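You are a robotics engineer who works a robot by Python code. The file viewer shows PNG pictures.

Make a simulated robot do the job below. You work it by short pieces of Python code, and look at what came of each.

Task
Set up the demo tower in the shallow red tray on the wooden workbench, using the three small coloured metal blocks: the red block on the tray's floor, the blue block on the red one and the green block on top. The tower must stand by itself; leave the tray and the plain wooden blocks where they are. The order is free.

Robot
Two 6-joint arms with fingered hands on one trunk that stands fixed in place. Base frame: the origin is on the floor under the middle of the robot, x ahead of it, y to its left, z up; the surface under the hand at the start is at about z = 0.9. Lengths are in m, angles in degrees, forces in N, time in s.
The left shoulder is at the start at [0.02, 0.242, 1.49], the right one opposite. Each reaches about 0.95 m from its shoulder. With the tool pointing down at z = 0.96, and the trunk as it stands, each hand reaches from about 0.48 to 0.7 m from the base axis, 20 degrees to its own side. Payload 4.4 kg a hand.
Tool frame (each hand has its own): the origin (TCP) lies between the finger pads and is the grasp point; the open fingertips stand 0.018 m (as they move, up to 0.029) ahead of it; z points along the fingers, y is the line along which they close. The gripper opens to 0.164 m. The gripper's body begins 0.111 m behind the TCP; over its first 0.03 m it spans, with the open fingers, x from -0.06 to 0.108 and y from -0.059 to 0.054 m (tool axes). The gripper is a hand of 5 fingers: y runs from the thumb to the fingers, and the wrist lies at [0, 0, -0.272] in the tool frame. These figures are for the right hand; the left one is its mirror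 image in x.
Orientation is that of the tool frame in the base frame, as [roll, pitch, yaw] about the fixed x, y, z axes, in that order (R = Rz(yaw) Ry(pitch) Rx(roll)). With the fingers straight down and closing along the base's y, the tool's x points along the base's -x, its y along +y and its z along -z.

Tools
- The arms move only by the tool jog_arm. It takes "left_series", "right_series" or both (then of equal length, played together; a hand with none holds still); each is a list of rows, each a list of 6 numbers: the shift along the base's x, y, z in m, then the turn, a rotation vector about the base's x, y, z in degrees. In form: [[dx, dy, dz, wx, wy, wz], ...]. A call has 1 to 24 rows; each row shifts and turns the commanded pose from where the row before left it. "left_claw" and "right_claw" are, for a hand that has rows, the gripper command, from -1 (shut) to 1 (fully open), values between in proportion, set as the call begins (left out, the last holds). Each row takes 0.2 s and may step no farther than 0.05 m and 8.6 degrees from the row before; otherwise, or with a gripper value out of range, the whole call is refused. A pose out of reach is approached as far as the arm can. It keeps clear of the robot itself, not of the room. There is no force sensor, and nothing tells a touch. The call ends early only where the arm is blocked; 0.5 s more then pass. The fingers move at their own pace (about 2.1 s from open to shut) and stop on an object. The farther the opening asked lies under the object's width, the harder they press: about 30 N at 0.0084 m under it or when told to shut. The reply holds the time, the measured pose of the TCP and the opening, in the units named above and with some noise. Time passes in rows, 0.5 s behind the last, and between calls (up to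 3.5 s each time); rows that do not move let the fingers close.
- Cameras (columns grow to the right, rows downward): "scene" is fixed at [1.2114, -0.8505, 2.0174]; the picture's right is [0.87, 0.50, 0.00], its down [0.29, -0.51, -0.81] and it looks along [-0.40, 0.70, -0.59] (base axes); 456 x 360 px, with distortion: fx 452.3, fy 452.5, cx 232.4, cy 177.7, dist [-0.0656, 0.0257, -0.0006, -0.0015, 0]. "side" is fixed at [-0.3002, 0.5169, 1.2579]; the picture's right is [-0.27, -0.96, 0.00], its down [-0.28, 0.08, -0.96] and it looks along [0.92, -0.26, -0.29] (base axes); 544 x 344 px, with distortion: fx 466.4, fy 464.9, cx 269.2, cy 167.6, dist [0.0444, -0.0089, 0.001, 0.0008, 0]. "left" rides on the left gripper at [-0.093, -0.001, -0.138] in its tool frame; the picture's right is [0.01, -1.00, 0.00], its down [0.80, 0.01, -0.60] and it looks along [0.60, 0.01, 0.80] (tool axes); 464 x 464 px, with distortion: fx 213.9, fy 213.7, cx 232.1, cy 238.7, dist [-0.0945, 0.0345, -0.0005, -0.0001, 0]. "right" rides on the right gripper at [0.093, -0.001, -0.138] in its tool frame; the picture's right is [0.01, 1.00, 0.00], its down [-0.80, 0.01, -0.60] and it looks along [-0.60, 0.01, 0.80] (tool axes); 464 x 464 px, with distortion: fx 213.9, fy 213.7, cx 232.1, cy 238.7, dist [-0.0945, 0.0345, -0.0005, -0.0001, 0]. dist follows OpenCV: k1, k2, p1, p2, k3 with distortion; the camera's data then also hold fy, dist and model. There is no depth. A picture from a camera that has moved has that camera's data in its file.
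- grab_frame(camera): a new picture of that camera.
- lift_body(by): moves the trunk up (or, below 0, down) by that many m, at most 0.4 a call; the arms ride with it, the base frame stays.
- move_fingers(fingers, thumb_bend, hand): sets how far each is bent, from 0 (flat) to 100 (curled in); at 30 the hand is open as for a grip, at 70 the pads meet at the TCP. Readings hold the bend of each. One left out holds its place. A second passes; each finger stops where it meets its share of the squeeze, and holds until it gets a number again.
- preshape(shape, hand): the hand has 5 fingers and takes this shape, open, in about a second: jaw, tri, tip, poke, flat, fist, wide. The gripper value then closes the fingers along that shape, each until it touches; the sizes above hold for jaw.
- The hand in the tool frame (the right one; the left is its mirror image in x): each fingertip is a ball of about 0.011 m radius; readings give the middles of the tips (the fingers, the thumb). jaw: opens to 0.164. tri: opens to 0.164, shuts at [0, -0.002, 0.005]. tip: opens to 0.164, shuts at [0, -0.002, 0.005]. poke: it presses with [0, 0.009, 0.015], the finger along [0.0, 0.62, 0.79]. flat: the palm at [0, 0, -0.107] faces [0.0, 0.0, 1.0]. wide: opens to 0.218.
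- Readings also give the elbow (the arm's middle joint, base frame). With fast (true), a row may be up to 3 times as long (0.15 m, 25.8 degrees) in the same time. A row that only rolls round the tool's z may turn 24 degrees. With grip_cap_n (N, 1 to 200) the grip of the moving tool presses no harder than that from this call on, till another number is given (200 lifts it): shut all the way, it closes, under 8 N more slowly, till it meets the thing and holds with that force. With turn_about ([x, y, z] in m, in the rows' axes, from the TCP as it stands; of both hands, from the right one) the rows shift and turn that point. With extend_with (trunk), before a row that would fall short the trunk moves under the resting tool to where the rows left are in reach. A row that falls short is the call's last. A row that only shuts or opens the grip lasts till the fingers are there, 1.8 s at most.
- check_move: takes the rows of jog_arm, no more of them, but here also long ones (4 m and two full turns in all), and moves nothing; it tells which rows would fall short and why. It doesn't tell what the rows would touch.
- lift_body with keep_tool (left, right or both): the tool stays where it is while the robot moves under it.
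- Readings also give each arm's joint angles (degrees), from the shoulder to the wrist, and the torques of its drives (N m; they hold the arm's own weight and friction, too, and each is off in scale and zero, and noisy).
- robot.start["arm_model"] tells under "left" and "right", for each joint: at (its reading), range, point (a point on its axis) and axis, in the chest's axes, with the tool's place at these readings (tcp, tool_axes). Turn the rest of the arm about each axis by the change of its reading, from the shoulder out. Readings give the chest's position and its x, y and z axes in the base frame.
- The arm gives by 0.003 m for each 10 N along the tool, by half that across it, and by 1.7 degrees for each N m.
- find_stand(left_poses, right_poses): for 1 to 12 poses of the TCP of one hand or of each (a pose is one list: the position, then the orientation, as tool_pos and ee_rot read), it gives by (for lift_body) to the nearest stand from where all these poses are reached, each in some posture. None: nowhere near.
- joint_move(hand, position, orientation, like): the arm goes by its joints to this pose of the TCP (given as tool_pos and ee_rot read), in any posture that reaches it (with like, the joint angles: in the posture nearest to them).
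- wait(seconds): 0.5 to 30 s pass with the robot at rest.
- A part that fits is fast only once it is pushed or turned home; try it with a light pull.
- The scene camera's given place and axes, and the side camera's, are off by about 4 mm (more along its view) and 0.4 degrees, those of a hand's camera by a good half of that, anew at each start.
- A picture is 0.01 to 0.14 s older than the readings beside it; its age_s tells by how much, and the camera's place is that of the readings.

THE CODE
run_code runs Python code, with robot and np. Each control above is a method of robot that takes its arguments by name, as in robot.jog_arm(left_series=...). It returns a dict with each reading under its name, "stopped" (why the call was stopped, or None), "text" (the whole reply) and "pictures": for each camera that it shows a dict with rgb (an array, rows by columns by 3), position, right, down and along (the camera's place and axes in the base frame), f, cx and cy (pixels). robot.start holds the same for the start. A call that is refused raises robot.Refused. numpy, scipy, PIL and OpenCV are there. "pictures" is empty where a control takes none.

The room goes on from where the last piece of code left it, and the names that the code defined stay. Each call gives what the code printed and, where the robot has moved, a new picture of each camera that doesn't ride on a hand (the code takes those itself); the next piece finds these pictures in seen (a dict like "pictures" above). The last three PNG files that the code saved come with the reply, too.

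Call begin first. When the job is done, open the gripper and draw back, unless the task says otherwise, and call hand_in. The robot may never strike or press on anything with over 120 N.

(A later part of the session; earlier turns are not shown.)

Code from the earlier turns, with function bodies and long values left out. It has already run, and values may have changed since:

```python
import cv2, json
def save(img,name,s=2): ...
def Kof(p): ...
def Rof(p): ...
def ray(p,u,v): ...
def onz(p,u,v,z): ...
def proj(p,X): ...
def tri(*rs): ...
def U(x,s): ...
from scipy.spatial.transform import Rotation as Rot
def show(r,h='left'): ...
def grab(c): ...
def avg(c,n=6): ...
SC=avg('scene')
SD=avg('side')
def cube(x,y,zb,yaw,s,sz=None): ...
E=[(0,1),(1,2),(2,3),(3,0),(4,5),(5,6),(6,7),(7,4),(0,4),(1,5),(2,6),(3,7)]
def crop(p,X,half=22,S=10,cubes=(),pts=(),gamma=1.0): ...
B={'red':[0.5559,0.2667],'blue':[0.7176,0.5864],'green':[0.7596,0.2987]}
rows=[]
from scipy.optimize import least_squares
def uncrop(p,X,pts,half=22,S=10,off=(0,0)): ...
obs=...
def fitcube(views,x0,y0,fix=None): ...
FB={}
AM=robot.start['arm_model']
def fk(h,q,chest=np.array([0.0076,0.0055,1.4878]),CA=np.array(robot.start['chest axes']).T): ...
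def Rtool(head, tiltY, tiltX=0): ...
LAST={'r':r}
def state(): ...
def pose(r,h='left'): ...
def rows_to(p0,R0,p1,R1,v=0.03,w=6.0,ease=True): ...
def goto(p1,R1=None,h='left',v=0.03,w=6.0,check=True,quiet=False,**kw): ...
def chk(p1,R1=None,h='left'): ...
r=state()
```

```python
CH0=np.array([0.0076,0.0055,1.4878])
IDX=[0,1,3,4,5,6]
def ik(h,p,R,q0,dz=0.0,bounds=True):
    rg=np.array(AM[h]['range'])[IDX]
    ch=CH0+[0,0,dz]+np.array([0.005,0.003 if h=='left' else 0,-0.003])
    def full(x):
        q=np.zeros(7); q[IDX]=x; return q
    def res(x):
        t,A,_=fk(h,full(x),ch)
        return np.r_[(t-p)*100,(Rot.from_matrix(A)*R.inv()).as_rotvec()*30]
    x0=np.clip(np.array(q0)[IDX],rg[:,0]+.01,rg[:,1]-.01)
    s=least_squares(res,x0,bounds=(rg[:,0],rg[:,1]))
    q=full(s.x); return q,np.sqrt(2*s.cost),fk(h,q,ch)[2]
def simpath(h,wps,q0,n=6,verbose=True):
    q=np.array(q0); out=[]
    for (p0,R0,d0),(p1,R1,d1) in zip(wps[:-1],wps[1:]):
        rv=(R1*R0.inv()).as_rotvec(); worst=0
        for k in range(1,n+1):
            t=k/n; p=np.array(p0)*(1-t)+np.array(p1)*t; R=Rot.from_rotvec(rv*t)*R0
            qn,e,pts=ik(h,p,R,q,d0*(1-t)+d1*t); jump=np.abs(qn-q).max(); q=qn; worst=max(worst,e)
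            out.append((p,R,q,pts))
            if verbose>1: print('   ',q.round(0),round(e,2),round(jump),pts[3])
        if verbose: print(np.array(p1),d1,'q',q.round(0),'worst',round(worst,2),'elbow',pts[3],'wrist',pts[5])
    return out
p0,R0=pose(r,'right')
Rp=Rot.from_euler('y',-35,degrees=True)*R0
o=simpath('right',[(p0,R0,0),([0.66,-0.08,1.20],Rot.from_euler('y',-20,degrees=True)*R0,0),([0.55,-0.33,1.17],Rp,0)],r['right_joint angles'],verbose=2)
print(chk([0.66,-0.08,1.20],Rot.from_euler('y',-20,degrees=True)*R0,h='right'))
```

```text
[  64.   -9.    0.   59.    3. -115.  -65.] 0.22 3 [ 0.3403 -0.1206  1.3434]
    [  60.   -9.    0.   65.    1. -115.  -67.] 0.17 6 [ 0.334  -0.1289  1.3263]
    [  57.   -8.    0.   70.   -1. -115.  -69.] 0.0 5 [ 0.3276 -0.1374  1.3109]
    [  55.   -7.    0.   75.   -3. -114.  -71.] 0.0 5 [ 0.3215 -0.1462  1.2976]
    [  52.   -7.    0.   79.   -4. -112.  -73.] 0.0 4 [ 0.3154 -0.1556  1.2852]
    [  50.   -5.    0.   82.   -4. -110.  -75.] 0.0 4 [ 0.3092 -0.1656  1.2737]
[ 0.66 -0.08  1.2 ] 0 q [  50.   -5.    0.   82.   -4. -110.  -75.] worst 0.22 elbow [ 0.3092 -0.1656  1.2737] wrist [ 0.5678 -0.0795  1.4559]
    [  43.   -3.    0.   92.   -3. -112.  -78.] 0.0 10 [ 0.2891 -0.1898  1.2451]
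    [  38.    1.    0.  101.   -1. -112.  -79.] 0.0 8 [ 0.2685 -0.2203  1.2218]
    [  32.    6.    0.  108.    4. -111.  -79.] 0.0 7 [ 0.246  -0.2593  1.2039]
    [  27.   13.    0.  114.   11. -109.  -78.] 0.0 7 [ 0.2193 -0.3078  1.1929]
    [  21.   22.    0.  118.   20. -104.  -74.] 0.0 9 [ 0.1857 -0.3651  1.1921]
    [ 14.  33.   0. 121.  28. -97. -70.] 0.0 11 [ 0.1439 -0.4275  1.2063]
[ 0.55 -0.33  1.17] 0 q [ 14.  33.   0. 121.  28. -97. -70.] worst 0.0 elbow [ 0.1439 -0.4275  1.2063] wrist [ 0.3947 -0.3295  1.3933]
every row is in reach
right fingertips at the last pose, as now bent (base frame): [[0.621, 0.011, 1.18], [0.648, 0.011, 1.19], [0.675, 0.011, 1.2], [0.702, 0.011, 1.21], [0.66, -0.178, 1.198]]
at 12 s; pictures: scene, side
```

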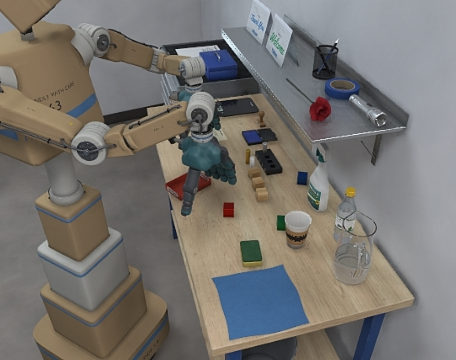

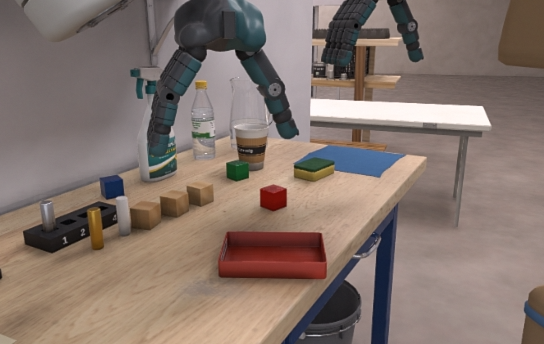

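```python
r=goto([0.66,-0.08,1.20],Rot.from_euler('y',-20,degrees=True)*R0,h='right')
r=goto([0.55,-0.34,1.17],Rp,h='right')
print(r['chest position'],r['trunk travel left (down, up)'])
p0,R0=pose(r); q0=r['left_joint angles']
for hd in [29,-61,119]:
    print('red heading',hd)
    o=simpath('left',[(p0,R0,0),([0.45,0.33,1.06],Rtool(hd/2,0),-0.05),([0.555,0.268,1.03],Rtool(hd,0),-0.1),([0.555,0.268,0.935],Rtool(hd,0),-0.1)],q0)
for hd in [72,-108,-18,162]:
  for dz in [0,-0.1]:
    print('tray heading',hd,dz)
    o=simpath('left',[(p0,R0,0),([0.335,0.335,1.08],Rtool(hd,0),dz),([0.335,0.335,0.94],Rtool(hd,0),dz)],q0)
```

```text
at [ 0.6567 -0.08    1.2023] err [-0.0033  0.      0.0023] roterr [0.25 0.2  0.1 ] open 0.1638 q [48.9, -5.1, 0.0, 84.4, -3.7, -111.2, -74.8] elb [0.3024, -0.1678, 1.2717]
at [ 0.5517 -0.3424  1.1704] err [ 0.0017 -0.0024  0.0004] roterr [-0.14 -0.3  -0.08] open 0.1638 q [13.1, 35.7, 0.0, 120.9, 30.6, -93.7, -69.2] elb [0.1312, -0.444, 1.2195]
[0.0066, 0.0012, 1.4886] [-0.742, 0.0]
red heading 29
[0.45 0.33 1.06] -0.05 q [  15.   36.    0.  112. -134.  115.  -54.] worst 4.12 elbow [0.1446 0.4484 1.1693] wrist [0.4255 0.3701 1.3192]
[0.555 0.268 1.03 ] -0.1 q [  35.   19.    0.   87. -155.  115.  -49.] worst 5.4 elbow [0.2631 0.3361 1.1325] wrist [0.5568 0.2946 1.2724]
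[0.555 0.268 0.935] -0.1 q [  31.   14.    0.   83. -164.  113.  -53.] worst 3.99 elbow [0.2446 0.3075 1.1093] wrist [0.5554 0.2725 1.2076]
red heading -61
[0.45 0.33 1.06] -0.05 q [  15.   36.    0.  112. -134.  115.  -99.] worst 4.12 elbow [0.1446 0.4484 1.1693] wrist [0.4255 0.3701 1.3192]
[0.555 0.268 1.03 ] -0.1 q [  35.   19.    0.   87. -155.  115. -139.] worst 5.4 elbow [0.2631 0.3361 1.1324] wrist [0.5567 0.2946 1.2723]
[0.555 0.268 0.935] -0.1 q [  31.   14.    0.   83. -164.  113. -143.] worst 3.99 elbow [0.2445 0.3075 1.1092] wrist [0.5553 0.2725 1.2076]
red heading 119
[0.45 0.33 1.06] -0.05 q [  15.   36.    0.  112. -134.  115.   -9.] worst 4.12 elbow [0.1446 0.4484 1.1693] wrist [0.4255 0.3701 1.3192]
[0.555 0.268 1.03 ] -0.1 q [  35.   19.    0.   87. -155.  115.   41.] worst 5.4 elbow [0.2631 0.3361 1.1325] wrist [0.5568 0.2947 1.2724]
[0.555 0.268 0.935] -0.1 q [  31.   14.    0.   83. -164.  113.   37.] worst 3.98 elbow [0.2446 0.3075 1.1093] wrist [0.5554 0.2725 1.2076]
tray heading 72 0
[0.335 0.335 1.08 ] 0 q [  -1.   40.    0.  129. -131.  115.   10.] worst 2.01 elbow [0.047  0.4743 1.2156] wrist [0.3224 0.3574 1.3499]
[0.335 0.335 0.94 ] 0 q [  -6.   18.    0.  113. -161.  106.  -12.] worst 1.71 elbow [0.014  0.3563 1.1489] wrist [0.335 0.335 1.212]
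tray heading 72 -0.1
[0.335 0.335 1.08 ] -0.1 q [   9.   59.    0.  135. -107.  115.   28.] worst 1.79 elbow [0.097  0.5451 1.2094] wrist [0.3218 0.3546 1.3531]
[0.335 0.335 0.94 ] -0.1 q [  -3.   31.    0.  126. -143.  115.    1.] worst 2.13 elbow [0.0349 0.43   1.083 ] wrist [0.3268 0.3491 1.2084]
tray heading -108 0
[0.335 0.335 1.08 ] 0 q [  -1.   40.    0.  129. -131.  115. -170.] worst 2.01 elbow [0.047  0.4743 1.2156] wrist [0.3223 0.3574 1.3499]
[0.335 0.335 0.94 ] 0 q [  -8.   31.    0.  120. -143.  106. -172.] worst 8.17 elbow [0.0039 0.427  1.1817] wrist [0.3182 0.3709 1.2561]
tray heading -108 -0.1
[0.335 0.335 1.08 ] -0.1 q [   8.   59.    0.  135. -107.  115. -152.] worst 1.78 elbow [0.0969 0.5451 1.2094] wrist [0.3218 0.3546 1.3531]
[0.335 0.335 0.94 ] -0.1 q [  -3.   36.    0.  127. -137.  115. -172.] worst 2.59 elbow [0.0372 0.451  1.0969] wrist [0.3239 0.3553 1.2239]
tray heading -18 0
[0.335 0.335 1.08 ] 0 q [  -1.   40.    0.  129. -131.  115.  -80.] worst 2.01 elbow [0.047  0.4743 1.2156] wrist [0.3223 0.3574 1.3499]
[0.335 0.335 0.94 ] 0 q [  -6.   18.    0.  113. -161.  106. -102.] worst 1.71 elbow [0.0139 0.3562 1.1489] wrist [0.335 0.335 1.212]
tray heading -18 -0.1
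[0.335 0.335 1.08 ] -0.1 q [   9.   59.    0.  135. -107.  115.  -62.] worst 1.79 elbow [0.0969 0.5451 1.2094] wrist [0.3218 0.3546 1.3531]
[0.335 0.335 0.94 ] -0.1 q [  -3.   31.    0.  126. -143.  115.  -89.] worst 2.13 elbow [0.0348 0.43   1.083 ] wrist [0.3268 0.349  1.2084]
tray heading 162 0
[0.335 0.335 1.08 ] 0 q [  -1.   40.    0.  129. -131.  115.  100.] worst 2.0 elbow [0.047  0.4743 1.2156] wrist [0.3224 0.3574 1.3499]
[0.335 0.335 0.94 ] 0 q [  -6.   18.    0.  113. -161.  106.   78.] worst 1.7 elbow [0.0139 0.3563 1.1489] wrist [0.335  0.3351 1.212 ]
tray heading 162 -0.1
[0.335 0.335 1.08 ] -0.1 q [   9.   59.    0.  135. -107.  115.  118.] worst 1.78 elbow [0.0969 0.5451 1.2094] wrist [0.3218 0.3546 1.3531]
[0.335 0.335 0.94 ] -0.1 q [  -3.   31.    0.  126. -143.  115.   91.] worst 2.13 elbow [0.0349 0.43   1.083 ] wrist [0.3268 0.3491 1.2084]
at 17 s; pictures: scene, side
```

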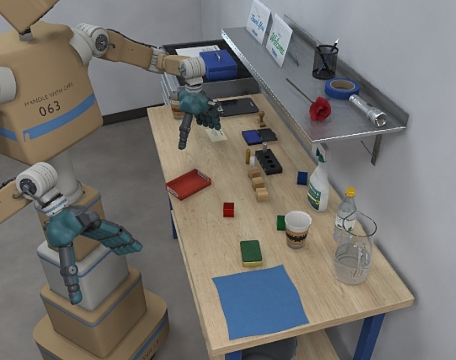

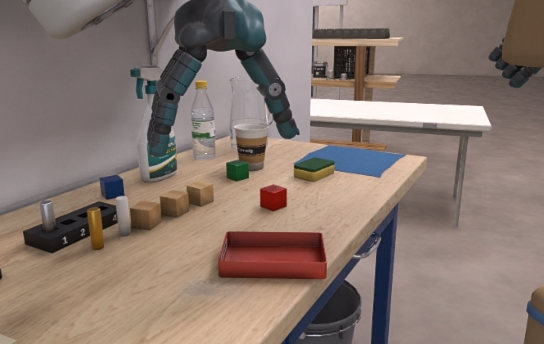

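```python
rng=np.random.default_rng(0)
def allik(h,p,R,dz,n=14):
    rg=np.array(AM[h]['range']); sols=[]
    seeds=[[20,20,0,90,-140,100,0],[20,20,0,90,30,-100,0],[20,20,0,90,30,-100,150],[20,20,0,90,30,-100,-150],[20,20,0,90,150,100,0],[70,20,0,30,-140,80,0],[70,20,0,30,30,-80,120],[70,20,0,30,30,-80,-120],[20,100,0,60,-60,80,0],[20,100,0,60,100,-80,0]]
    for q0 in seeds:
        q,e,pts=ik(h,np.array(p),R,q0,dz)
        if e<0.05 and not any(np.abs(q-s[0]).max()<2 for s in sols): sols.append((q,pts))
    return sols
def rep(name,p,R,dzs):
    for dz in dzs:
        s=allik('left',p,R,dz)
        print(name,dz,' | '.join(str(q[IDX].round(0).astype(int).tolist())+' el'+str(pts[3].round(2).tolist()) for q,pts in s))
rep('red',[0.555,0.268,0.935],Rtool(29,0),[0,-0.05,-0.1,-0.2])
rep('redup',[0.555,0.268,1.0],Rtool(29,0),[0,-0.05,-0.1])
rep('tray',[0.335,0.335,0.94],Rtool(72,0),[0,-0.05])
rep('trayup',[0.335,0.335,1.0],Rtool(72,0),[0,-0.05])
rep('trayup2',[0.335,0.335,1.06],Rtool(72,0),[0,-0.05])
rep('blue',[0.718,0.586,0.935],Rtool(20,25),[-0.2,-0.25,-0.3,-0.35,-0.4])
rep('blue',[0.718,0.586,0.935],Rtool(20,30),[-0.15,-0.2,-0.25,-0.3,-0.35,-0.4])
rep('green',[0.761,0.299,0.935],Rtool(15,20),[-0.15,-0.2,-0.25,-0.3,-0.35,-0.4])
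```

```text
red 0 [28, 10, 70, 11, -97, 124] el[0.23, 0.29, 1.19]
red -0.05 [29, 11, 77, 13, -105, 125] el[0.23, 0.3, 1.15]
red -0.1 [31, 13, 83, 15, -113, 127] el[0.24, 0.3, 1.11]
red -0.2 
redup 0 [30, 12, 79, 13, -108, 126] el[0.24, 0.3, 1.2]
redup -0.05 [32, 13, 84, 15, -115, 128] el[0.25, 0.31, 1.16]
redup -0.1 
tray 0 [-6, 18, 113, -161, 106, -12] el[0.01, 0.36, 1.15] | [-6, 18, 113, 19, -106, 168] el[0.01, 0.36, 1.15]
tray -0.05 [-4, 22, 120, -156, 114, -7] el[0.03, 0.38, 1.11]
trayup 0 [-4, 23, 121, -154, 115, -6] el[0.03, 0.39, 1.16]
trayup -0.05 
trayup2 0 
trayup2 -0.05 
blue -0.2 [48, 42, 43, -149, 74, -86] el[0.3, 0.44, 1.16] | [48, 42, 43, 31, -74, 94] el[0.3, 0.44, 1.16]
blue -0.25 [50, 44, 47, -148, 80, -85] el[0.3, 0.45, 1.12] | [50, 44, 47, 32, -80, 95] el[0.3, 0.45, 1.12]
blue -0.3 [54, 46, 49, -148, 85, -84] el[0.31, 0.45, 1.09] | [54, 46, 49, 32, -85, 96] el[0.31, 0.45, 1.09]
blue -0.35 [58, 48, 49, -148, 90, -85] el[0.32, 0.45, 1.07] | [58, 48, 49, 32, -90, 95] el[0.32, 0.45, 1.07]
blue -0.4 [63, 49, 47, -149, 93, -86] el[0.33, 0.45, 1.05] | [63, 49, 47, 31, -93, 94] el[0.33, 0.45, 1.05]
blue -0.15 [42, 40, 47, -150, 65, -84] el[0.28, 0.44, 1.17] | [42, 40, 47, 30, -65, 96] el[0.28, 0.44, 1.17]
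blue -0.2 [42, 42, 52, -148, 72, -82] el[0.28, 0.45, 1.13] | [42, 42, 52, 32, -72, 98] el[0.28, 0.45, 1.13]
blue -0.25 [44, 45, 56, -147, 77, -81] el[0.28, 0.46, 1.1] | [44, 45, 56, 33, -77, 99] el[0.28, 0.46, 1.1]
blue -0.3 [48, 47, 58, -146, 83, -81] el[0.29, 0.47, 1.07] | [48, 47, 58, 34, -83, 99] el[0.29, 0.47, 1.07]
blue -0.35 [52, 49, 58, -146, 87, -81] el[0.3, 0.47, 1.04] | [52, 49, 58, 34, -87, 99] el[0.3, 0.47, 1.04]
blue -0.4 [57, 50, 57, -146, 91, -82] el[0.31, 0.47, 1.02] | [57, 50, 57, 34, -91, 98] el[0.31, 0.47, 1.02]
green -0.15 [54, 16, 47, 10, -81, 109] el[0.34, 0.29, 1.17]
green -0.2 [55, 17, 52, 11, -87, 109] el[0.35, 0.29, 1.13]
green -0.25 [58, 19, 55, 12, -93, 110] el[0.36, 0.3, 1.09]
green -0.3 [62, 20, 56, 14, -98, 110] el[0.37, 0.3, 1.07]
green -0.35 [66, 22, 56, 15, -102, 110] el[0.38, 0.3, 1.05]
green -0.4 [71, 23, 54, 15, -106, 109] el[0.39, 0.3, 1.03]
at 17 s; pictures: none, as the robot has not moved
```

```python
LF=avg('left',4); SC=avg('scene'); SD=avg('side')
TC=[0.335,0.335,0.92]
a=crop(LF,TC,half=72,S=8,gamma=0.7); b=crop(SD,TC,half=64,S=9,gamma=0.7); c=crop(SC,TC,half=32,S=14,gamma=0.7)
save(a,'a.png',1); save(b[250:900],'b.png',1); save(c,'c.png',1)
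```

```text
at 17 s; pictures: a.png, b.png, c.png
```

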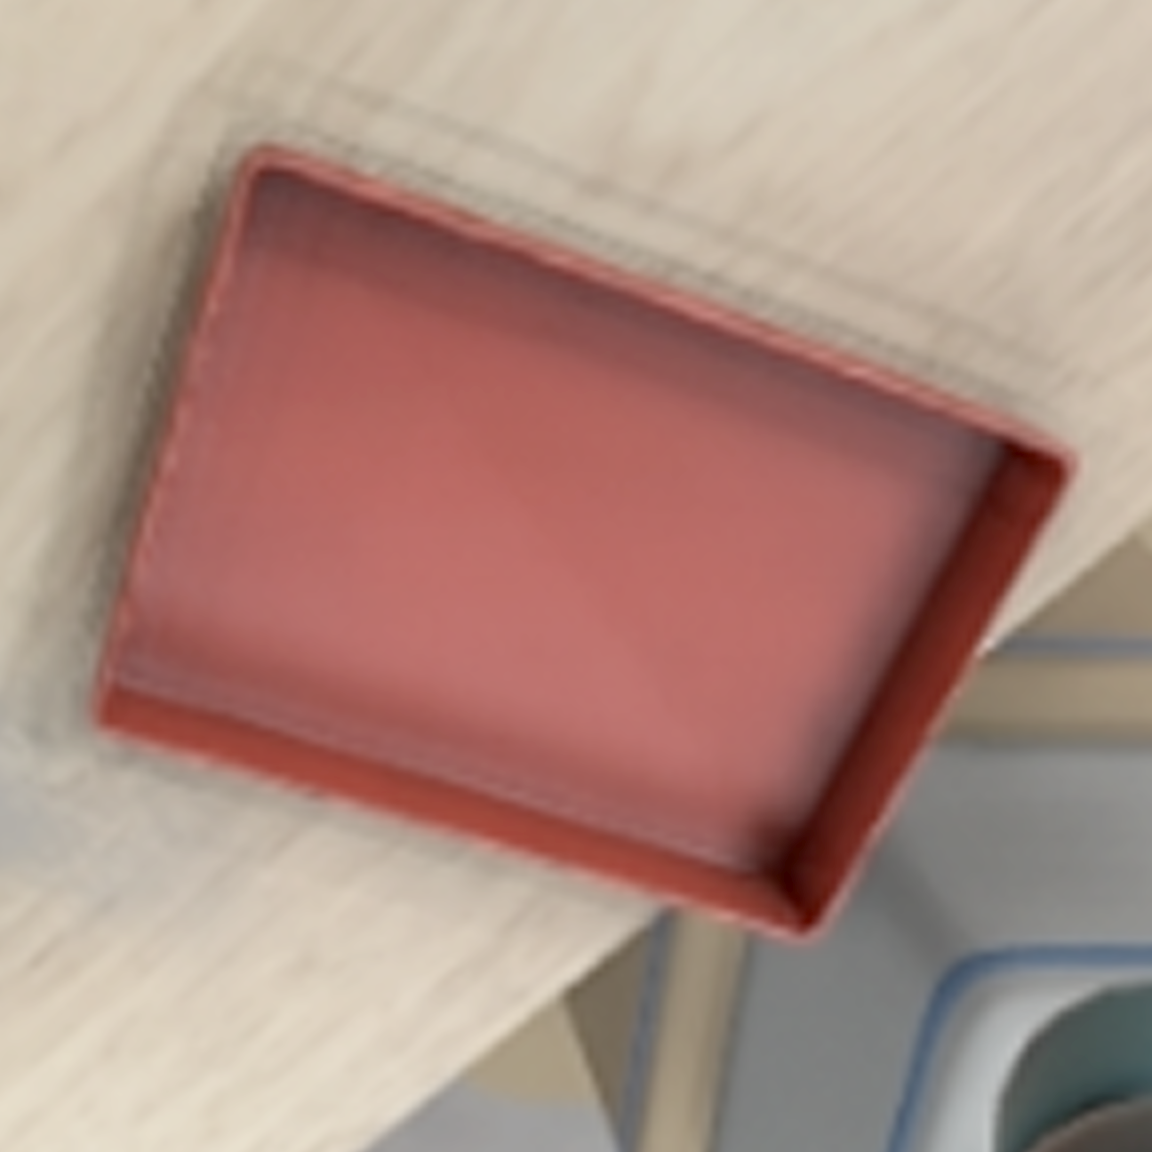

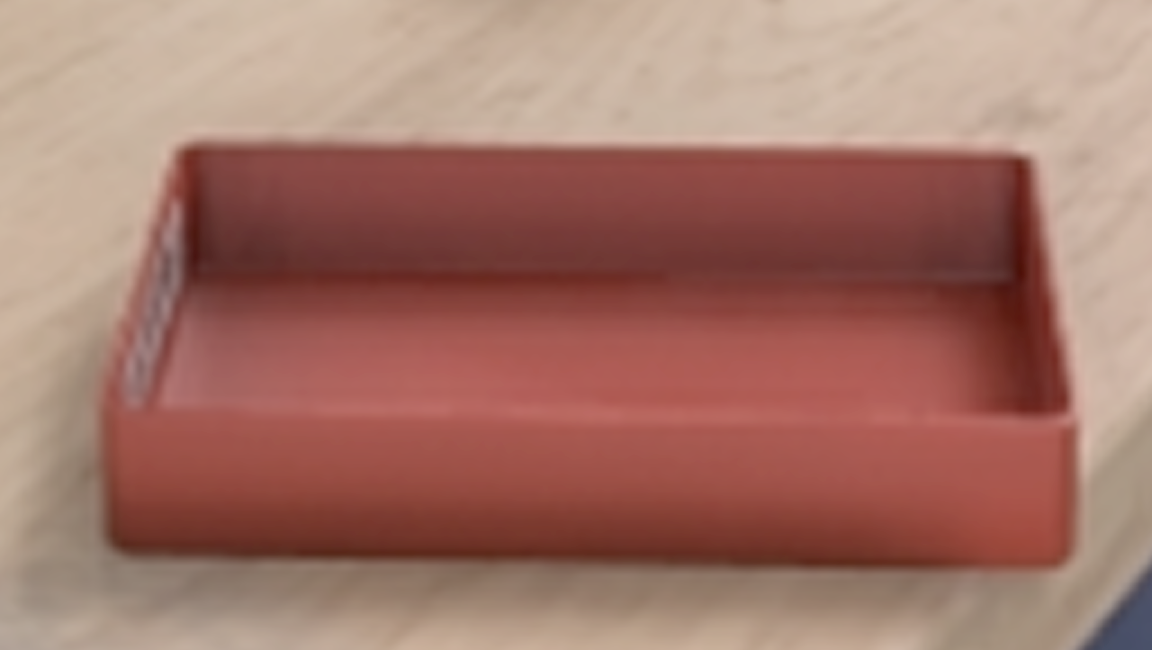

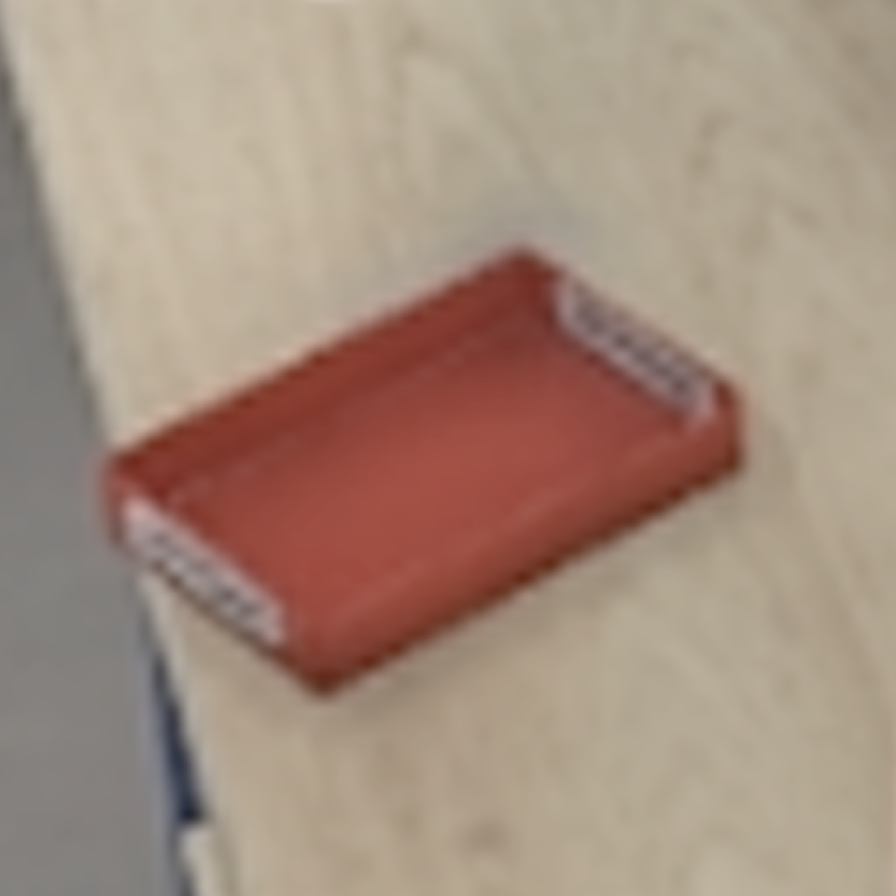

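```python
def box(x,y,zb,yaw,L,W,H):
    c,sn=np.cos(np.radians(yaw)),np.sin(np.radians(yaw))
    return np.array([[x+c*a-sn*b,y+sn*a+c*b,zb+h] for h in (0,H) for a,b in [(-L/2,-W/2),(L/2,-W/2),(L/2,W/2),(-L/2,W/2)]])
# corner idx: 0:(-y end,+x) 1:(+y,+x) 2:(+y,-x) 3:(-y,-x); +4 = rim
ov={'L':(LF,[5,4,7,6],uncrop(LF,TC,[(243,135),(1085,455),(815,950),(88,728)],72,8)),
    'D':(SD,[5,4,7,6,2,3],uncrop(SD,TC,[(178,140),(1033,153),(1081,417),(98,402),(106,553),(1074,570)],64,9,off=(0,-250))),
    'C':(SC,[6,7,0,5,1],uncrop(SC,TC,[(522,243),(97,468),(322,702),(748,397),(748,468)],32,14))}
def fittray(keys,zb=None):
    def res(t):
        t=t.copy()
        if zb is not None: t[2]=zb
        C=box(*t); return np.concatenate([(proj(ov[k][0],C[ov[k][1]])-ov[k][2]).ravel() for k in keys])
    s=least_squares(res,[0.335,0.335,0.906,72,0.16,0.11,0.025],x_scale=[.01,.01,.01,10,.01,.01,.01]); return s.x,np.sqrt(2*s.cost/len(s.fun))
print(fittray('DC')); print(fittray('LDC')); print(fittray('D',0.906)); 
print([onz(LF,*uv,0.932) for uv in ov['L'][2]],np.mean([onz(LF,*uv,0.932) for uv in ov['L'][2]],0))
r=state(); p0,R0=pose(r); q0=np.array(r['left_joint angles'])
print(p0,fk('left',q0,np.array(r['chest position']),np.array(r['chest axes']).T)[0])
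for q6 in [106,80,55,25]:
    q=q0.copy(); q[5]=q6; t,A,pts=fk('left',q); print(q6,t,A[:,2],'n',(t[0]+t[1])*.7071)
```

```text
(array([ 0.331 ,  0.3332,  0.9061, 72.3547,  0.1572,  0.1004,  0.0274]), np.float64(0.4944783805831358))
(array([ 0.3351,  0.3349,  0.9055, 72.5356,  0.1595,  0.1043,  0.0255]), np.float64(1.656212749797279))
(array([ 0.3318,  0.3333, 12.3839, 72.3337,  0.1574,  0.1007,  0.0274]), np.float64(0.09888729625998659))
[array([0.4118, 0.4006, 0.932 ]), array([0.3622, 0.2478, 0.932 ]), array([0.2614, 0.2788, 0.932 ]), array([0.3112, 0.4308, 0.932 ])] [0.3367 0.3395 0.932 ]
[0.3367 0.4086 1.1154] [0.3302 0.4042 1.1195]
106 [0.3303 0.4081 1.1171] [-0.0007 -0.0002 -1.    ] n 0.5221206492672432
80 [0.4322 0.3463 1.1446] [ 0.3741 -0.2276 -0.899 ] n 0.5504824185374925
55 [0.5111 0.2985 1.2179] [ 0.6639 -0.4033 -0.6297] n 0.572435894898514
25 [0.5601 0.2688 1.3465] [ 0.8443 -0.5124 -0.1569] n 0.5861361056077559
at 18 s; pictures: scene, side
```

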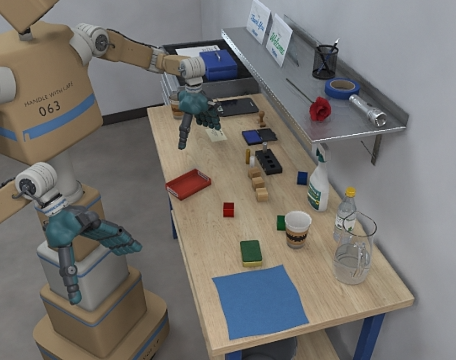

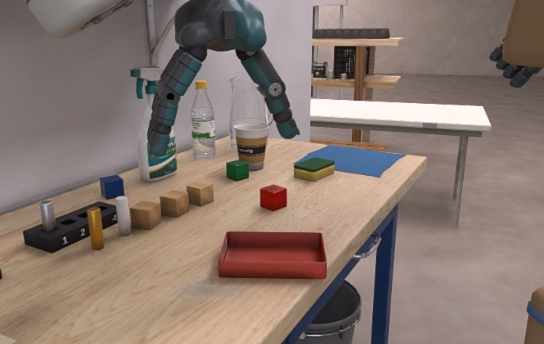

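```python
def follow_joints(qs,h='left',**kw):
    r=LAST['r']; ch=np.array(r['chest position']); CA=np.array(r['chest axes']).T
    Ps=[fk(h,q,ch,CA) for q in qs]; rows=[]
    for a,b in zip(Ps[:-1],Ps[1:]):
        rows.append(list(np.r_[b[0]-a[0],np.degrees(Rot.from_matrix(b[1]@a[1].T).as_rotvec())]))
    return rows
qs=[np.r_[q0[:5],a,q0[6]] for a in np.linspace(q0[5],22,17)]
rows=follow_joints(qs)
print(robot.check_move(left_series=rows)['text'])
r=robot.jog_arm(left_series=rows,left_claw=-0.2); LAST['r']=r; show(r)
```

```text
every row is in reach
left fingertips at the last pose, as now bent (base frame): [[0.625, 0.352, 1.347], [0.615, 0.34, 1.322], [0.605, 0.329, 1.298], [0.595, 0.318, 1.274], [0.531, 0.194, 1.408]]
t 21.3 stopped None pos [0.5663, 0.2695, 1.3597] rot [-102.0, 58.2, -131.7] open 0.0655 bend [54.0, 54.0]
   tips [[-0.0432, 0.0435, 0.0066], [-0.0143, 0.0442, 0.0059], [0.0142, 0.0442, 0.0056], [0.0432, 0.0436, 0.006], [0.0004, -0.0469, 0.0026]]
   q [-1.2, 61.0, 0.0, 125.6, -115.1, 21.6, -58.7] tau [14.14, 18.51, -1.82, 3.06, -0.06, -3.78, -0.34] elbow [0.044, 0.5521, 1.3195]
at 21 s; pictures: scene, side
```

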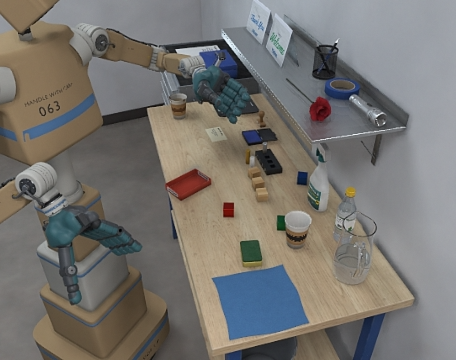

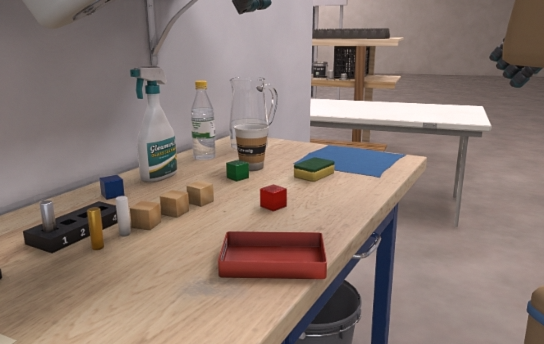

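```python
qa=np.array(r['left_joint angles']); qb=qa+[0,0,0,0,180,0,180]; qb[5]=-qa[5]
HP=np.array([[x,y,z] for x in (-0.11,0.064) for y in (-0.1,0.1) for z in (-0.15,0.02)])
mx=0;mz=9
for t in np.linspace(0,1,21):
    tc,A,pts=fk('left',qa*(1-t)+qb*t); W=HP@A.T+tc; mx=max(mx,((W[:,0]+W[:,1])*.7071).max()); mz=min(mz,W[:,2].min())
print('max n',mx,'min z',mz)
if mx<0.74:
    try:
        r=robot.joint_move(hand='left',position=r['left_tool_pos'],orientation=r['left_ee_rot'],like=list(qb)); LAST['r']=r; show(r)
    except robot.Refused as e: print('refused',e)
```

```text
max n 0.7371880997579503 min z 1.2542426734800851
t 26.2 stopped None pos [0.5662, 0.2683, 1.3606] rot [-101.9, 58.0, -131.9] open 0.0656 bend [54.0, 54.0]
   tips [[-0.0432, 0.0435, 0.0066], [-0.0143, 0.0442, 0.0059], [0.0142, 0.0442, 0.0056], [0.0432, 0.0436, 0.006], [0.0004, -0.0469, 0.0026]]
   q [-1.4, 61.1, 0.0, 125.6, 65.9, -21.3, 120.7] tau [14.09, 19.31, -1.72, 2.89, 0.0, 3.39, -0.35] elbow [0.0452, 0.5537, 1.3194]
at 26 s; pictures: scene, side
```

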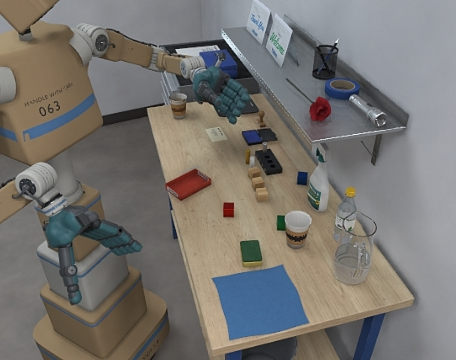

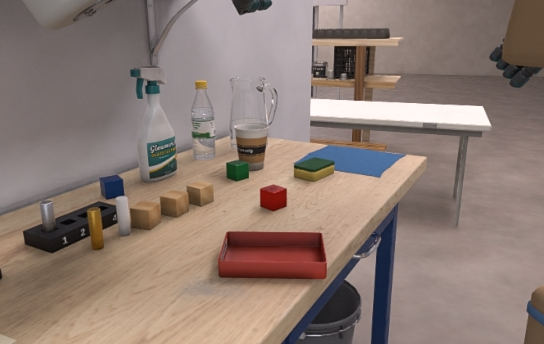

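```python
def plan_joint(p1,R1,seed=None,h='left',n=None):
    r=LAST['r']; qa=np.array(r[h+'_joint angles']); dz=r['chest position'][2]-CH0[2]
    qb,e,pts=ik(h,np.array(p1),R1,qa if seed is None else seed,dz)
    print('goal q',qb.round(0),'e',round(e,3))
    n=n or 20
    s=np.linspace(0,1,n+1); s=0.6*s+0.4*(3*s**2-2*s**3)
    qs=[qa*(1-t)+qb*t for t in s]
    rows=follow_joints(qs,h)
    A=np.array(rows); print('max step',np.linalg.norm(A[:,:3],axis=1).max(),np.linalg.norm(A[:,3:],axis=1).max())
    print('path',np.array([np.array(r[h+'_tool_pos'])+A[:k,:3].sum(0) for k in range(0,n+1,4)]).round(3).tolist())
    return rows
rows=plan_joint([0.555,0.268,1.02],Rtool(-61,0),seed=[30,12,0,79,13,-108,36],n=24)
print(robot.check_move(left_series=rows)['text'])
```

```text
goal q [  30.   12.    0.   81.   14. -110.   36.] e 0.0
max step 0.022508011912233915 5.6159837748527766
path [[0.566, 0.268, 1.361], [0.602, 0.301, 1.313], [0.635, 0.337, 1.241], [0.647, 0.354, 1.156], [0.631, 0.339, 1.081], [0.594, 0.303, 1.035], [0.557, 0.267, 1.021]]
every row is in reach
left fingertips at the last pose, as now bent (base frame): [[0.617, 0.252, 1.014], [0.603, 0.277, 1.014], [0.589, 0.302, 1.014], [0.575, 0.327, 1.014], [0.516, 0.245, 1.016]]
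at 26 s; pictures: scene, side
```

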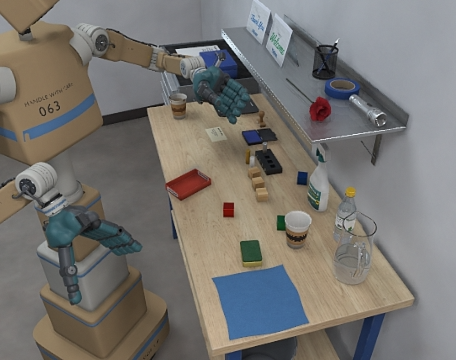

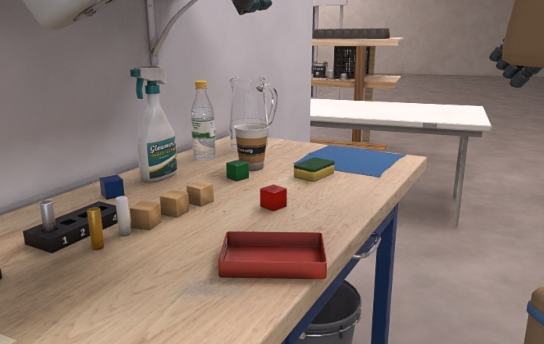

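```python
p0,R0=pose(r)
o=simpath('left',[(p0,R0,0),([0.555,0.268,1.02],Rtool(-61,0),0)],r['left_joint angles'],n=10,verbose=2)
t=chk([0.555,0.268,1.02],Rtool(-61,0)); print(t)
if t.startswith('every'):
    r=goto([0.555,0.268,1.02],Rtool(-61,0),v=0.02,w=5)
    r=goto([0.555,0.268,1.02],Rtool(-61,0))
    LF=avg('left',3); save(LF['rgb'],'left.png',2)
```

```text
[  1.  61.   0. 122.  78. -31. 105.] 0.0 16 [0.0609 0.5538 1.314 ]
    [  4.  59.   0. 119.  82. -42.  95.] 0.0 11 [0.0767 0.5464 1.3049]
    [  8.  55.   0. 115.  81. -55.  88.] 0.0 13 [0.098  0.5321 1.2893]
    [ 12.  50.   0. 111.  77. -67.  83.] 0.0 13 [0.1232 0.5111 1.2711]
    [ 17.  44.   0. 108.  70. -80.  77.] 0.0 12 [0.1499 0.484  1.2531]
    [ 20.  38.   0. 104.  62. -91.  71.] 0.0 11 [0.1756 0.4515 1.237 ]
    [  24.   31.    0.   99.   52. -100.   63.] 0.0 10 [0.1982 0.4152 1.2238]
    [  26.   25.    0.   94.   40. -106.   54.] 0.0 12 [0.2165 0.3768 1.214 ]
    [  29.   18.    0.   88.   27. -110.   45.] 0.0 13 [0.2303 0.3383 1.2077]
    [  31.   12.    0.   81.   14. -111.   36.] 0.0 13 [0.2406 0.3016 1.2051]
[0.555 0.268 1.02 ] 0 q [  31.   12.    0.   81.   14. -111.   36.] worst 0.0 elbow [0.2406 0.3016 1.2051] wrist [0.555 0.268 1.292]
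every row is in reach
left fingertips at the last pose, as now bent (base frame): [[0.614, 0.253, 1.013], [0.6, 0.278, 1.013], [0.587, 0.303, 1.013], [0.573, 0.328, 1.013], [0.514, 0.247, 1.016]]
at [0.5546 0.2693 1.0182] err [-0.0004  0.0013 -0.0018] roterr [ 0.09  0.05 -0.3 ] open 0.0656 q [29.9, 13.1, 0.0, 81.8, 14.6, -110.2, 36.0] elb [0.2324, 0.301, 1.2084]
at [0.556  0.2699 1.0219] err [0.001  0.0019 0.0019] roterr [-0.  -0.   0.2] open 0.0656 q [30.1, 13.2, 0.0, 82.1, 14.6, -110.5, 36.6] elb [0.2357, 0.305, 1.2093]
at 33 s; pictures: scene, side, left.png
```

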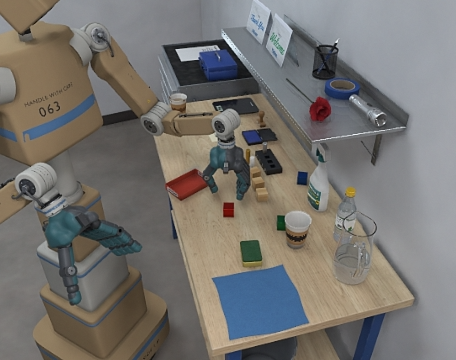

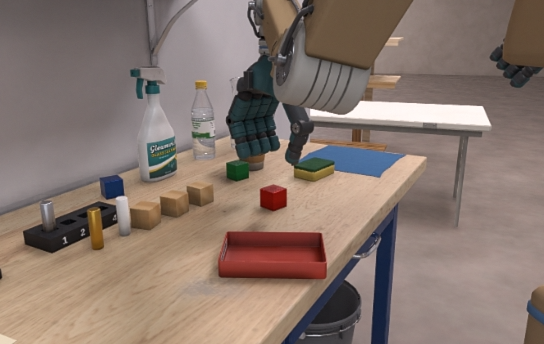

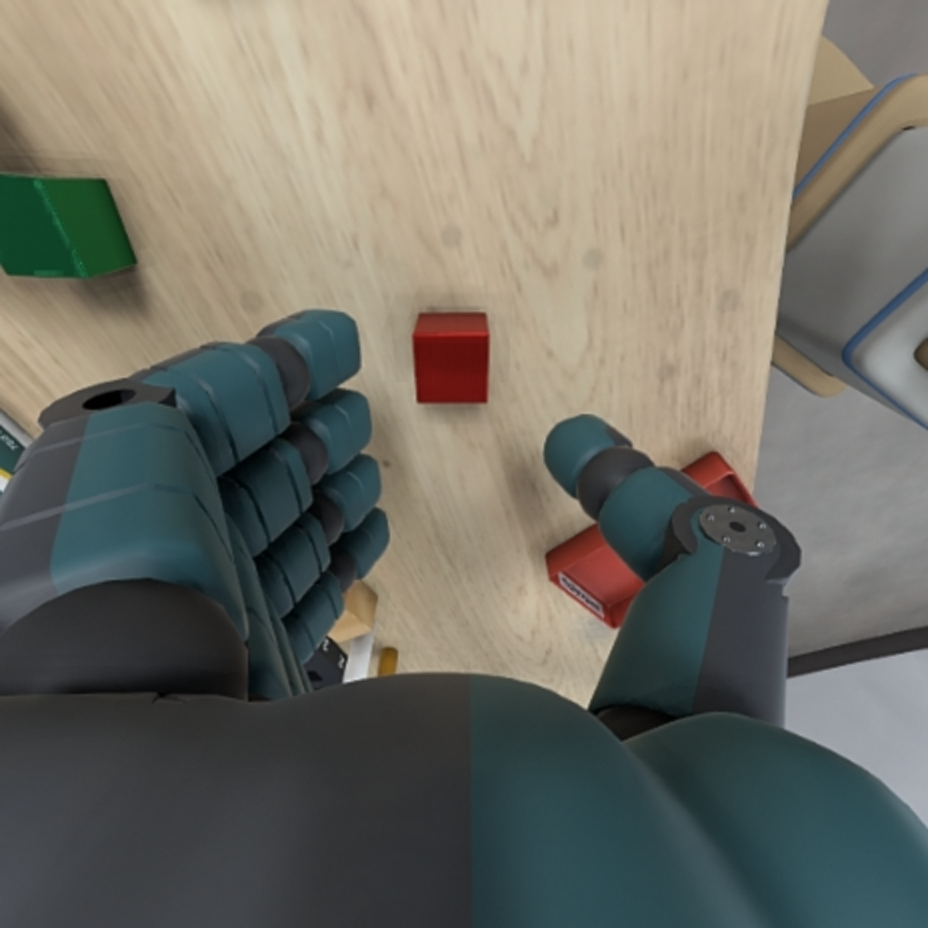

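```python
from scipy.spatial import ConvexHull
def score(rgb,col):
    f=rgb.astype(float); R,G,Bl=f[...,0],f[...,1],f[...,2]; s=R+G+Bl+30
    if col=='red': return (R-np.maximum(G,Bl))/s
    if col=='green': return (G-np.maximum(R,Bl))/s
    if col=='blue': return (Bl-np.maximum(R,G))/s
TH={'red':0.2,'green':0.07,'blue':0.08}
def contour(p,col,C,margin=6,S=4,th=None):
    q=proj(p,C); lo=np.maximum(np.floor(q.min(0)-margin),0).astype(int); hi=np.ceil(q.max(0)+margin).astype(int)
    sub=cv2.resize(p['rgb'][lo[1]:hi[1],lo[0]:hi[0]],None,fx=S,fy=S,interpolation=cv2.INTER_CUBIC)
    m=(score(sub,col)>(th or TH[col])).astype(np.uint8)
    m=cv2.morphologyEx(m,cv2.MORPH_CLOSE,np.ones((7,7),np.uint8))
    cs,_=cv2.findContours(m,cv2.RETR_EXTERNAL,cv2.CHAIN_APPROX_NONE); c=max(cs,key=cv2.contourArea)[:,0].astype(float)
    return (c[::2]+0.5)/S-0.5+lo
def sdist(poly,pts):
    h=ConvexHull(poly); return (pts@h.equations[:,:2].T+h.equations[:,2]).max(1)
def fitsil(views,x0,free=(0,1,3),s=0.038):
    x0=np.array(list(x0)+[s] if len(x0)==4 else x0,float); free=list(free)
    def res(t):
        x=x0.copy(); x[free]=t[:len(free)]; C=cube(*x)
        return np.concatenate([sdist(proj(p,C),c)-t[len(free)+i] for i,(p,c) in enumerate(views)]+[t[len(free):]*3])
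    sc_=np.array([.002,.002,.002,2,.002])[free]
    so=least_squares(res,np.r_[x0[free],np.zeros(len(views))],x_scale=np.r_[sc_,np.ones(len(views))],loss='cauchy',f_scale=0.5)
    x=x0.copy(); x[free]=so.x[:len(free)]
    return x,so.x[len(free):].round(2),round(float(np.median(np.abs(so.fun))),2)
x0=[0.556,0.270,0.907,29]
c=contour(LF,'red',cube(*x0,0.038),margin=10)
fr=fitsil([(LF,c)],x0); print(fr); print(fitsil([(LF,c)],x0,free=(0,1,2,3)))
V_red=[(LF,c)]
save(crop(LF,[0.556,0.27,0.926],half=40,S=10,cubes=[cube(*fr[0])]),'a.png',1)
```

```text
(array([ 0.5648,  0.2701,  0.907 , 28.7838,  0.038 ]), array([0.09]), 0.07)
(array([ 0.5635,  0.2732,  0.8982, 28.7612,  0.038 ]), array([0.85]), 0.07)
at 33 s; pictures: a.png
```

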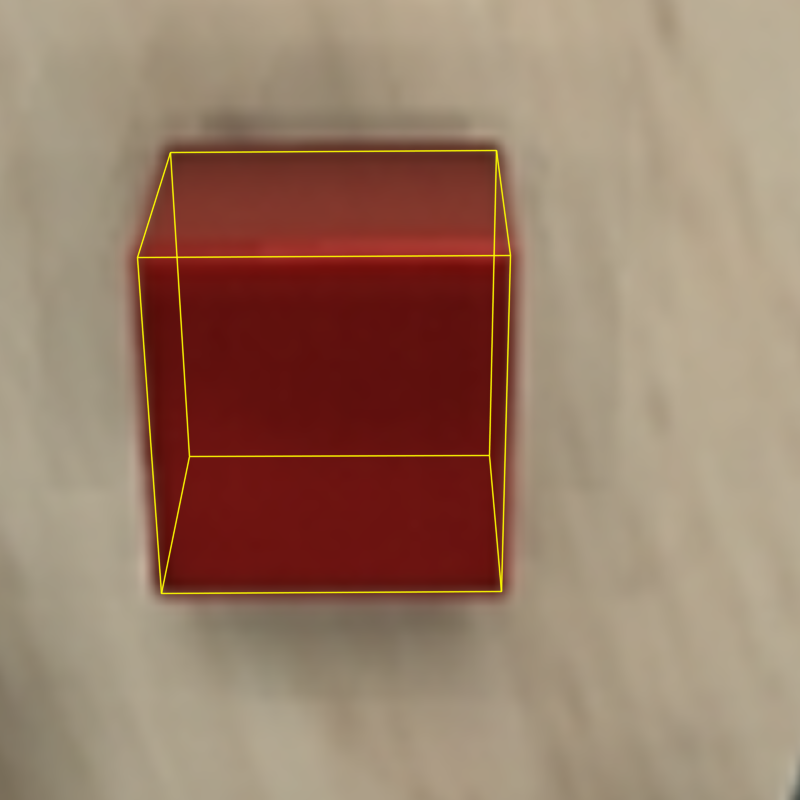

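```python
def snap(n=3,c='left'):
    rs=[robot.grab_frame(camera=c) for i in range(n)]
    ps=[q['pictures'][c] for q in rs]
    p=dict(ps[-1]); p['rgb']=np.mean([q['rgb'].astype(float) for q in ps],0).round().astype(np.uint8)
    for k in ['position','right','down','along']: p[k]=np.mean([q[k] for q in ps],0)
    return p
print({k:v for k,v in robot.grab_frame(camera='left').items() if k not in('pictures',)}.keys())
views=[LF]
for pos,R in [([0.562,0.27,0.985],Rtool(-61,0)),([0.562,0.27,0.99],Rtool(29,0)),([0.535,0.255,1.0],Rtool(29,0)),([0.562,0.27,0.99],Rtool(-61,0)),([0.562,0.27,0.99],Rtool(-151,0)),([0.562,0.27,0.99],Rtool(-235,0)),([0.562,0.27,0.99],Rtool(-151,0)),([0.53,0.325,1.0],Rtool(-61,0))]:
    t=chk(pos,R)
    if not t.startswith('every'): print(t); break
    r=goto(pos,R,w=8); state(); views.append(snap())
save(np.vstack([np.hstack([v['rgb'] for v in views[1:5]]),np.hstack([v['rgb'] for v in views[5:9]])]),'a.png',0.8)
```

```text
dict_keys(['stopped', 'text', 'taken'])
at [0.5615 0.2678 0.9857] err [-0.0005 -0.0022  0.0007] roterr [-0.12 -0.41 -0.4 ] open 0.0656 q [29.7, 11.9, 0.0, 76.6, 13.2, -104.5, 34.8] elb [0.2313, 0.298, 1.2061]
at [0.5628 0.2712 0.9887] err [ 0.0008  0.0012 -0.0013] roterr [-0.14  0.04  0.1 ] open 0.0656 q [30.2, 12.6, 0.0, 75.8, 14.0, -104.8, 125.3] elb [0.2341, 0.3018, 1.2084]
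at [0.5339 0.2537 1.0009] err [-0.0011 -0.0013  0.0009] roterr [0.35 0.19 0.2 ] open 0.0656 q [26.5, 9.9, 0.0, 84.7, 11.1, -110.0, 126.2] elb [0.2139, 0.2873, 1.1894]
at [0.5647 0.2704 0.9896] err [ 0.0027  0.0004 -0.0004] roterr [-0.37  0.25 -0.  ] open 0.0656 q [30.5, 12.8, 0.0, 75.7, 14.5, -105.1, 35.2] elb [0.2368, 0.3, 1.2092]
at [0.5624 0.2716 0.9909] err [0.0004 0.0016 0.0009] roterr [ 0.04  0.14 -0.  ] open 0.0656 q [30.0, 12.5, 0.0, 76.6, 13.6, -105.4, -55.0] elb [0.2373, 0.298, 1.2066]
at [0.5628 0.2708 0.9898] err [ 0.0008  0.0008 -0.0002] roterr [-0.17  0.25 -0.5 ] open 0.0656 q [30.1, 12.5, 0.0, 76.4, 13.9, -105.2, -139.3] elb [0.2343, 0.2959, 1.2069]
at [0.5604 0.2668 0.9891] err [-0.0016 -0.0032 -0.0009] roterr [ 0.08  0.27 -0.  ] open 0.0656 q [30.0, 12.1, 0.0, 76.4, 13.2, -105.3, -54.9] elb [0.2351, 0.2977, 1.207]
at [0.5306 0.3279 1.0001] err [0.0006 0.0029 0.0001] roterr [ 0.57  0.2  -0.  ] open 0.0656 q [25.0, 19.4, 0.0, 83.9, 19.7, -107.9, 34.4] elb [0.2041, 0.3481, 1.2024]
at 58 s; pictures: scene, side, a.png
```

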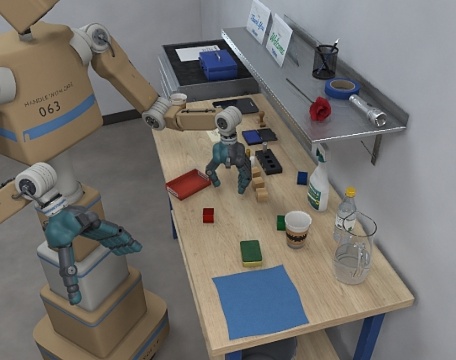

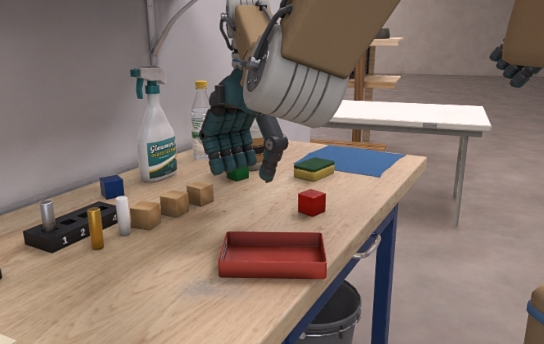

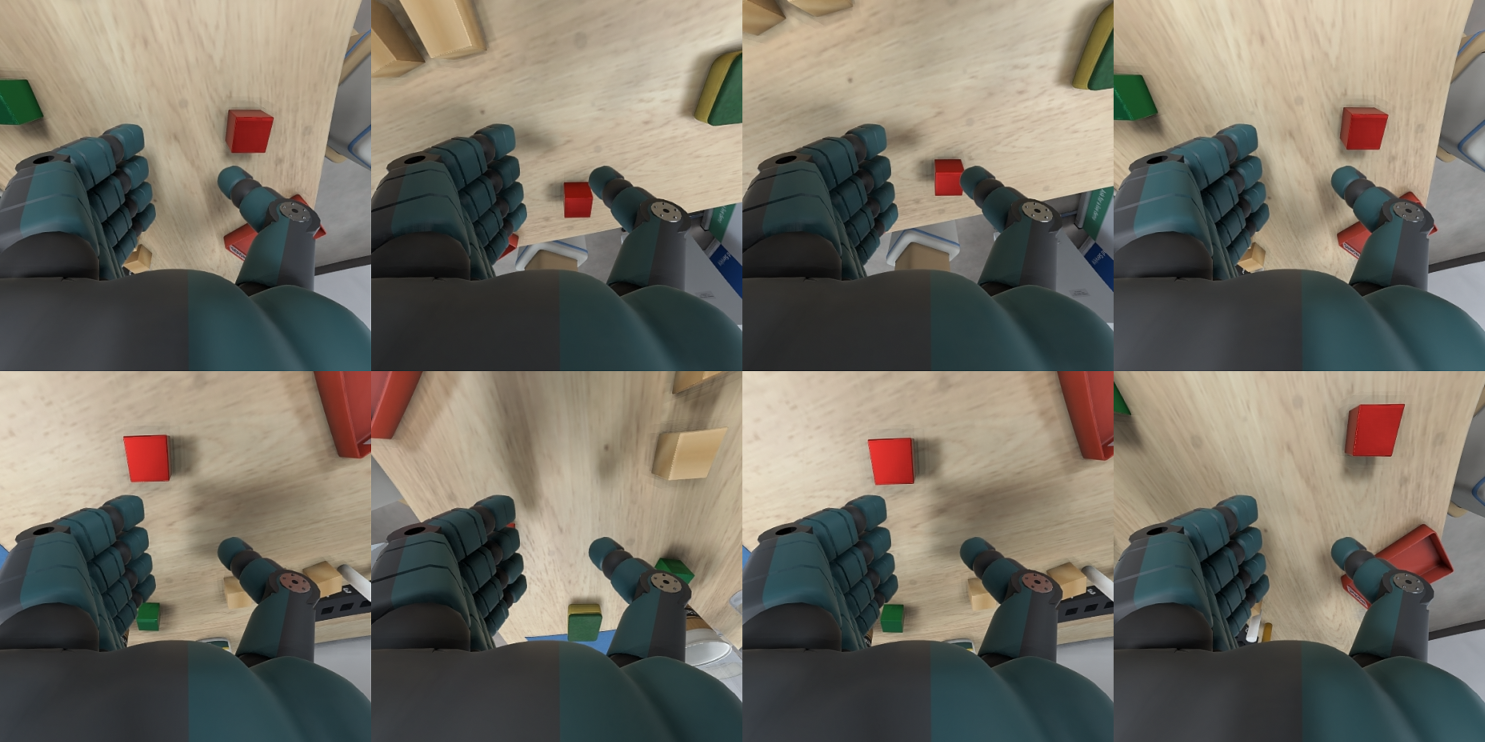

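```python
SC0,SD0=SC,SD
SC=avg('scene',4); SD=avg('side',4)
X,e=tri(ray(SC,208.5,215),ray(SD,312,202)); print(X,e)
x0=[X[0],X[1],0.907,25]
vf=[(p,contour(p,'red',cube(*x0,0.038),margin=4)) for p in (SC,SD)]
print(fitsil(vf,x0,free=(0,1,2,3)))
V=[]
for i,p in enumerate(views):
    if i in (0,6): continue
    xx=[X[0]+0.006,X[1]+0.003,0.907,25]
    c=contour(p,'red',cube(*xx,0.038),margin=14); V.append((p,c)); print(i,fitsil([(p,c)],xx))
d1=np.abs(SC.get('rgb').astype(int)-SC0['rgb']).max(2); d2=np.abs(SD['rgb'].astype(int)-SD0['rgb']).max(2)
save(np.hstack([np.clip(d1[:344]*3,0,255),np.clip(d2*3,0,255)]).astype(np.uint8),'a.png',1.4)
```

```text
[0.5088 0.2014 0.9259] [5.0900945228716584e-05, 5.090094522847866e-05]
(array([ 0.5075,  0.2033,  0.9065, 29.5253,  0.038 ]), array([-0.06, -0.21]), 0.17)
1 (array([ 0.5152,  0.205 ,  0.907 , 29.6915,  0.038 ]), array([-0.72]), 0.24)
2 (array([ 0.5135,  0.2096,  0.907 , 29.8651,  0.038 ]), array([-0.04]), 0.11)
3 (array([ 0.515 ,  0.2095,  0.907 , 29.4268,  0.038 ]), array([-0.08]), 0.14)
4 (array([ 0.5169,  0.2043,  0.907 , 29.6154,  0.038 ]), array([-0.36]), 0.18)
5 (array([ 0.5133,  0.2027,  0.907 , 28.9761,  0.038 ]), array([-1.18]), 0.2)
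7 (array([ 0.5109,  0.2025,  0.907 , 29.0059,  0.038 ]), array([0.54]), 0.17)
8 (array([ 0.5152,  0.2054,  0.907 , 29.2235,  0.038 ]), array([-0.13]), 0.21)
at 58 s; pictures: a.png
```

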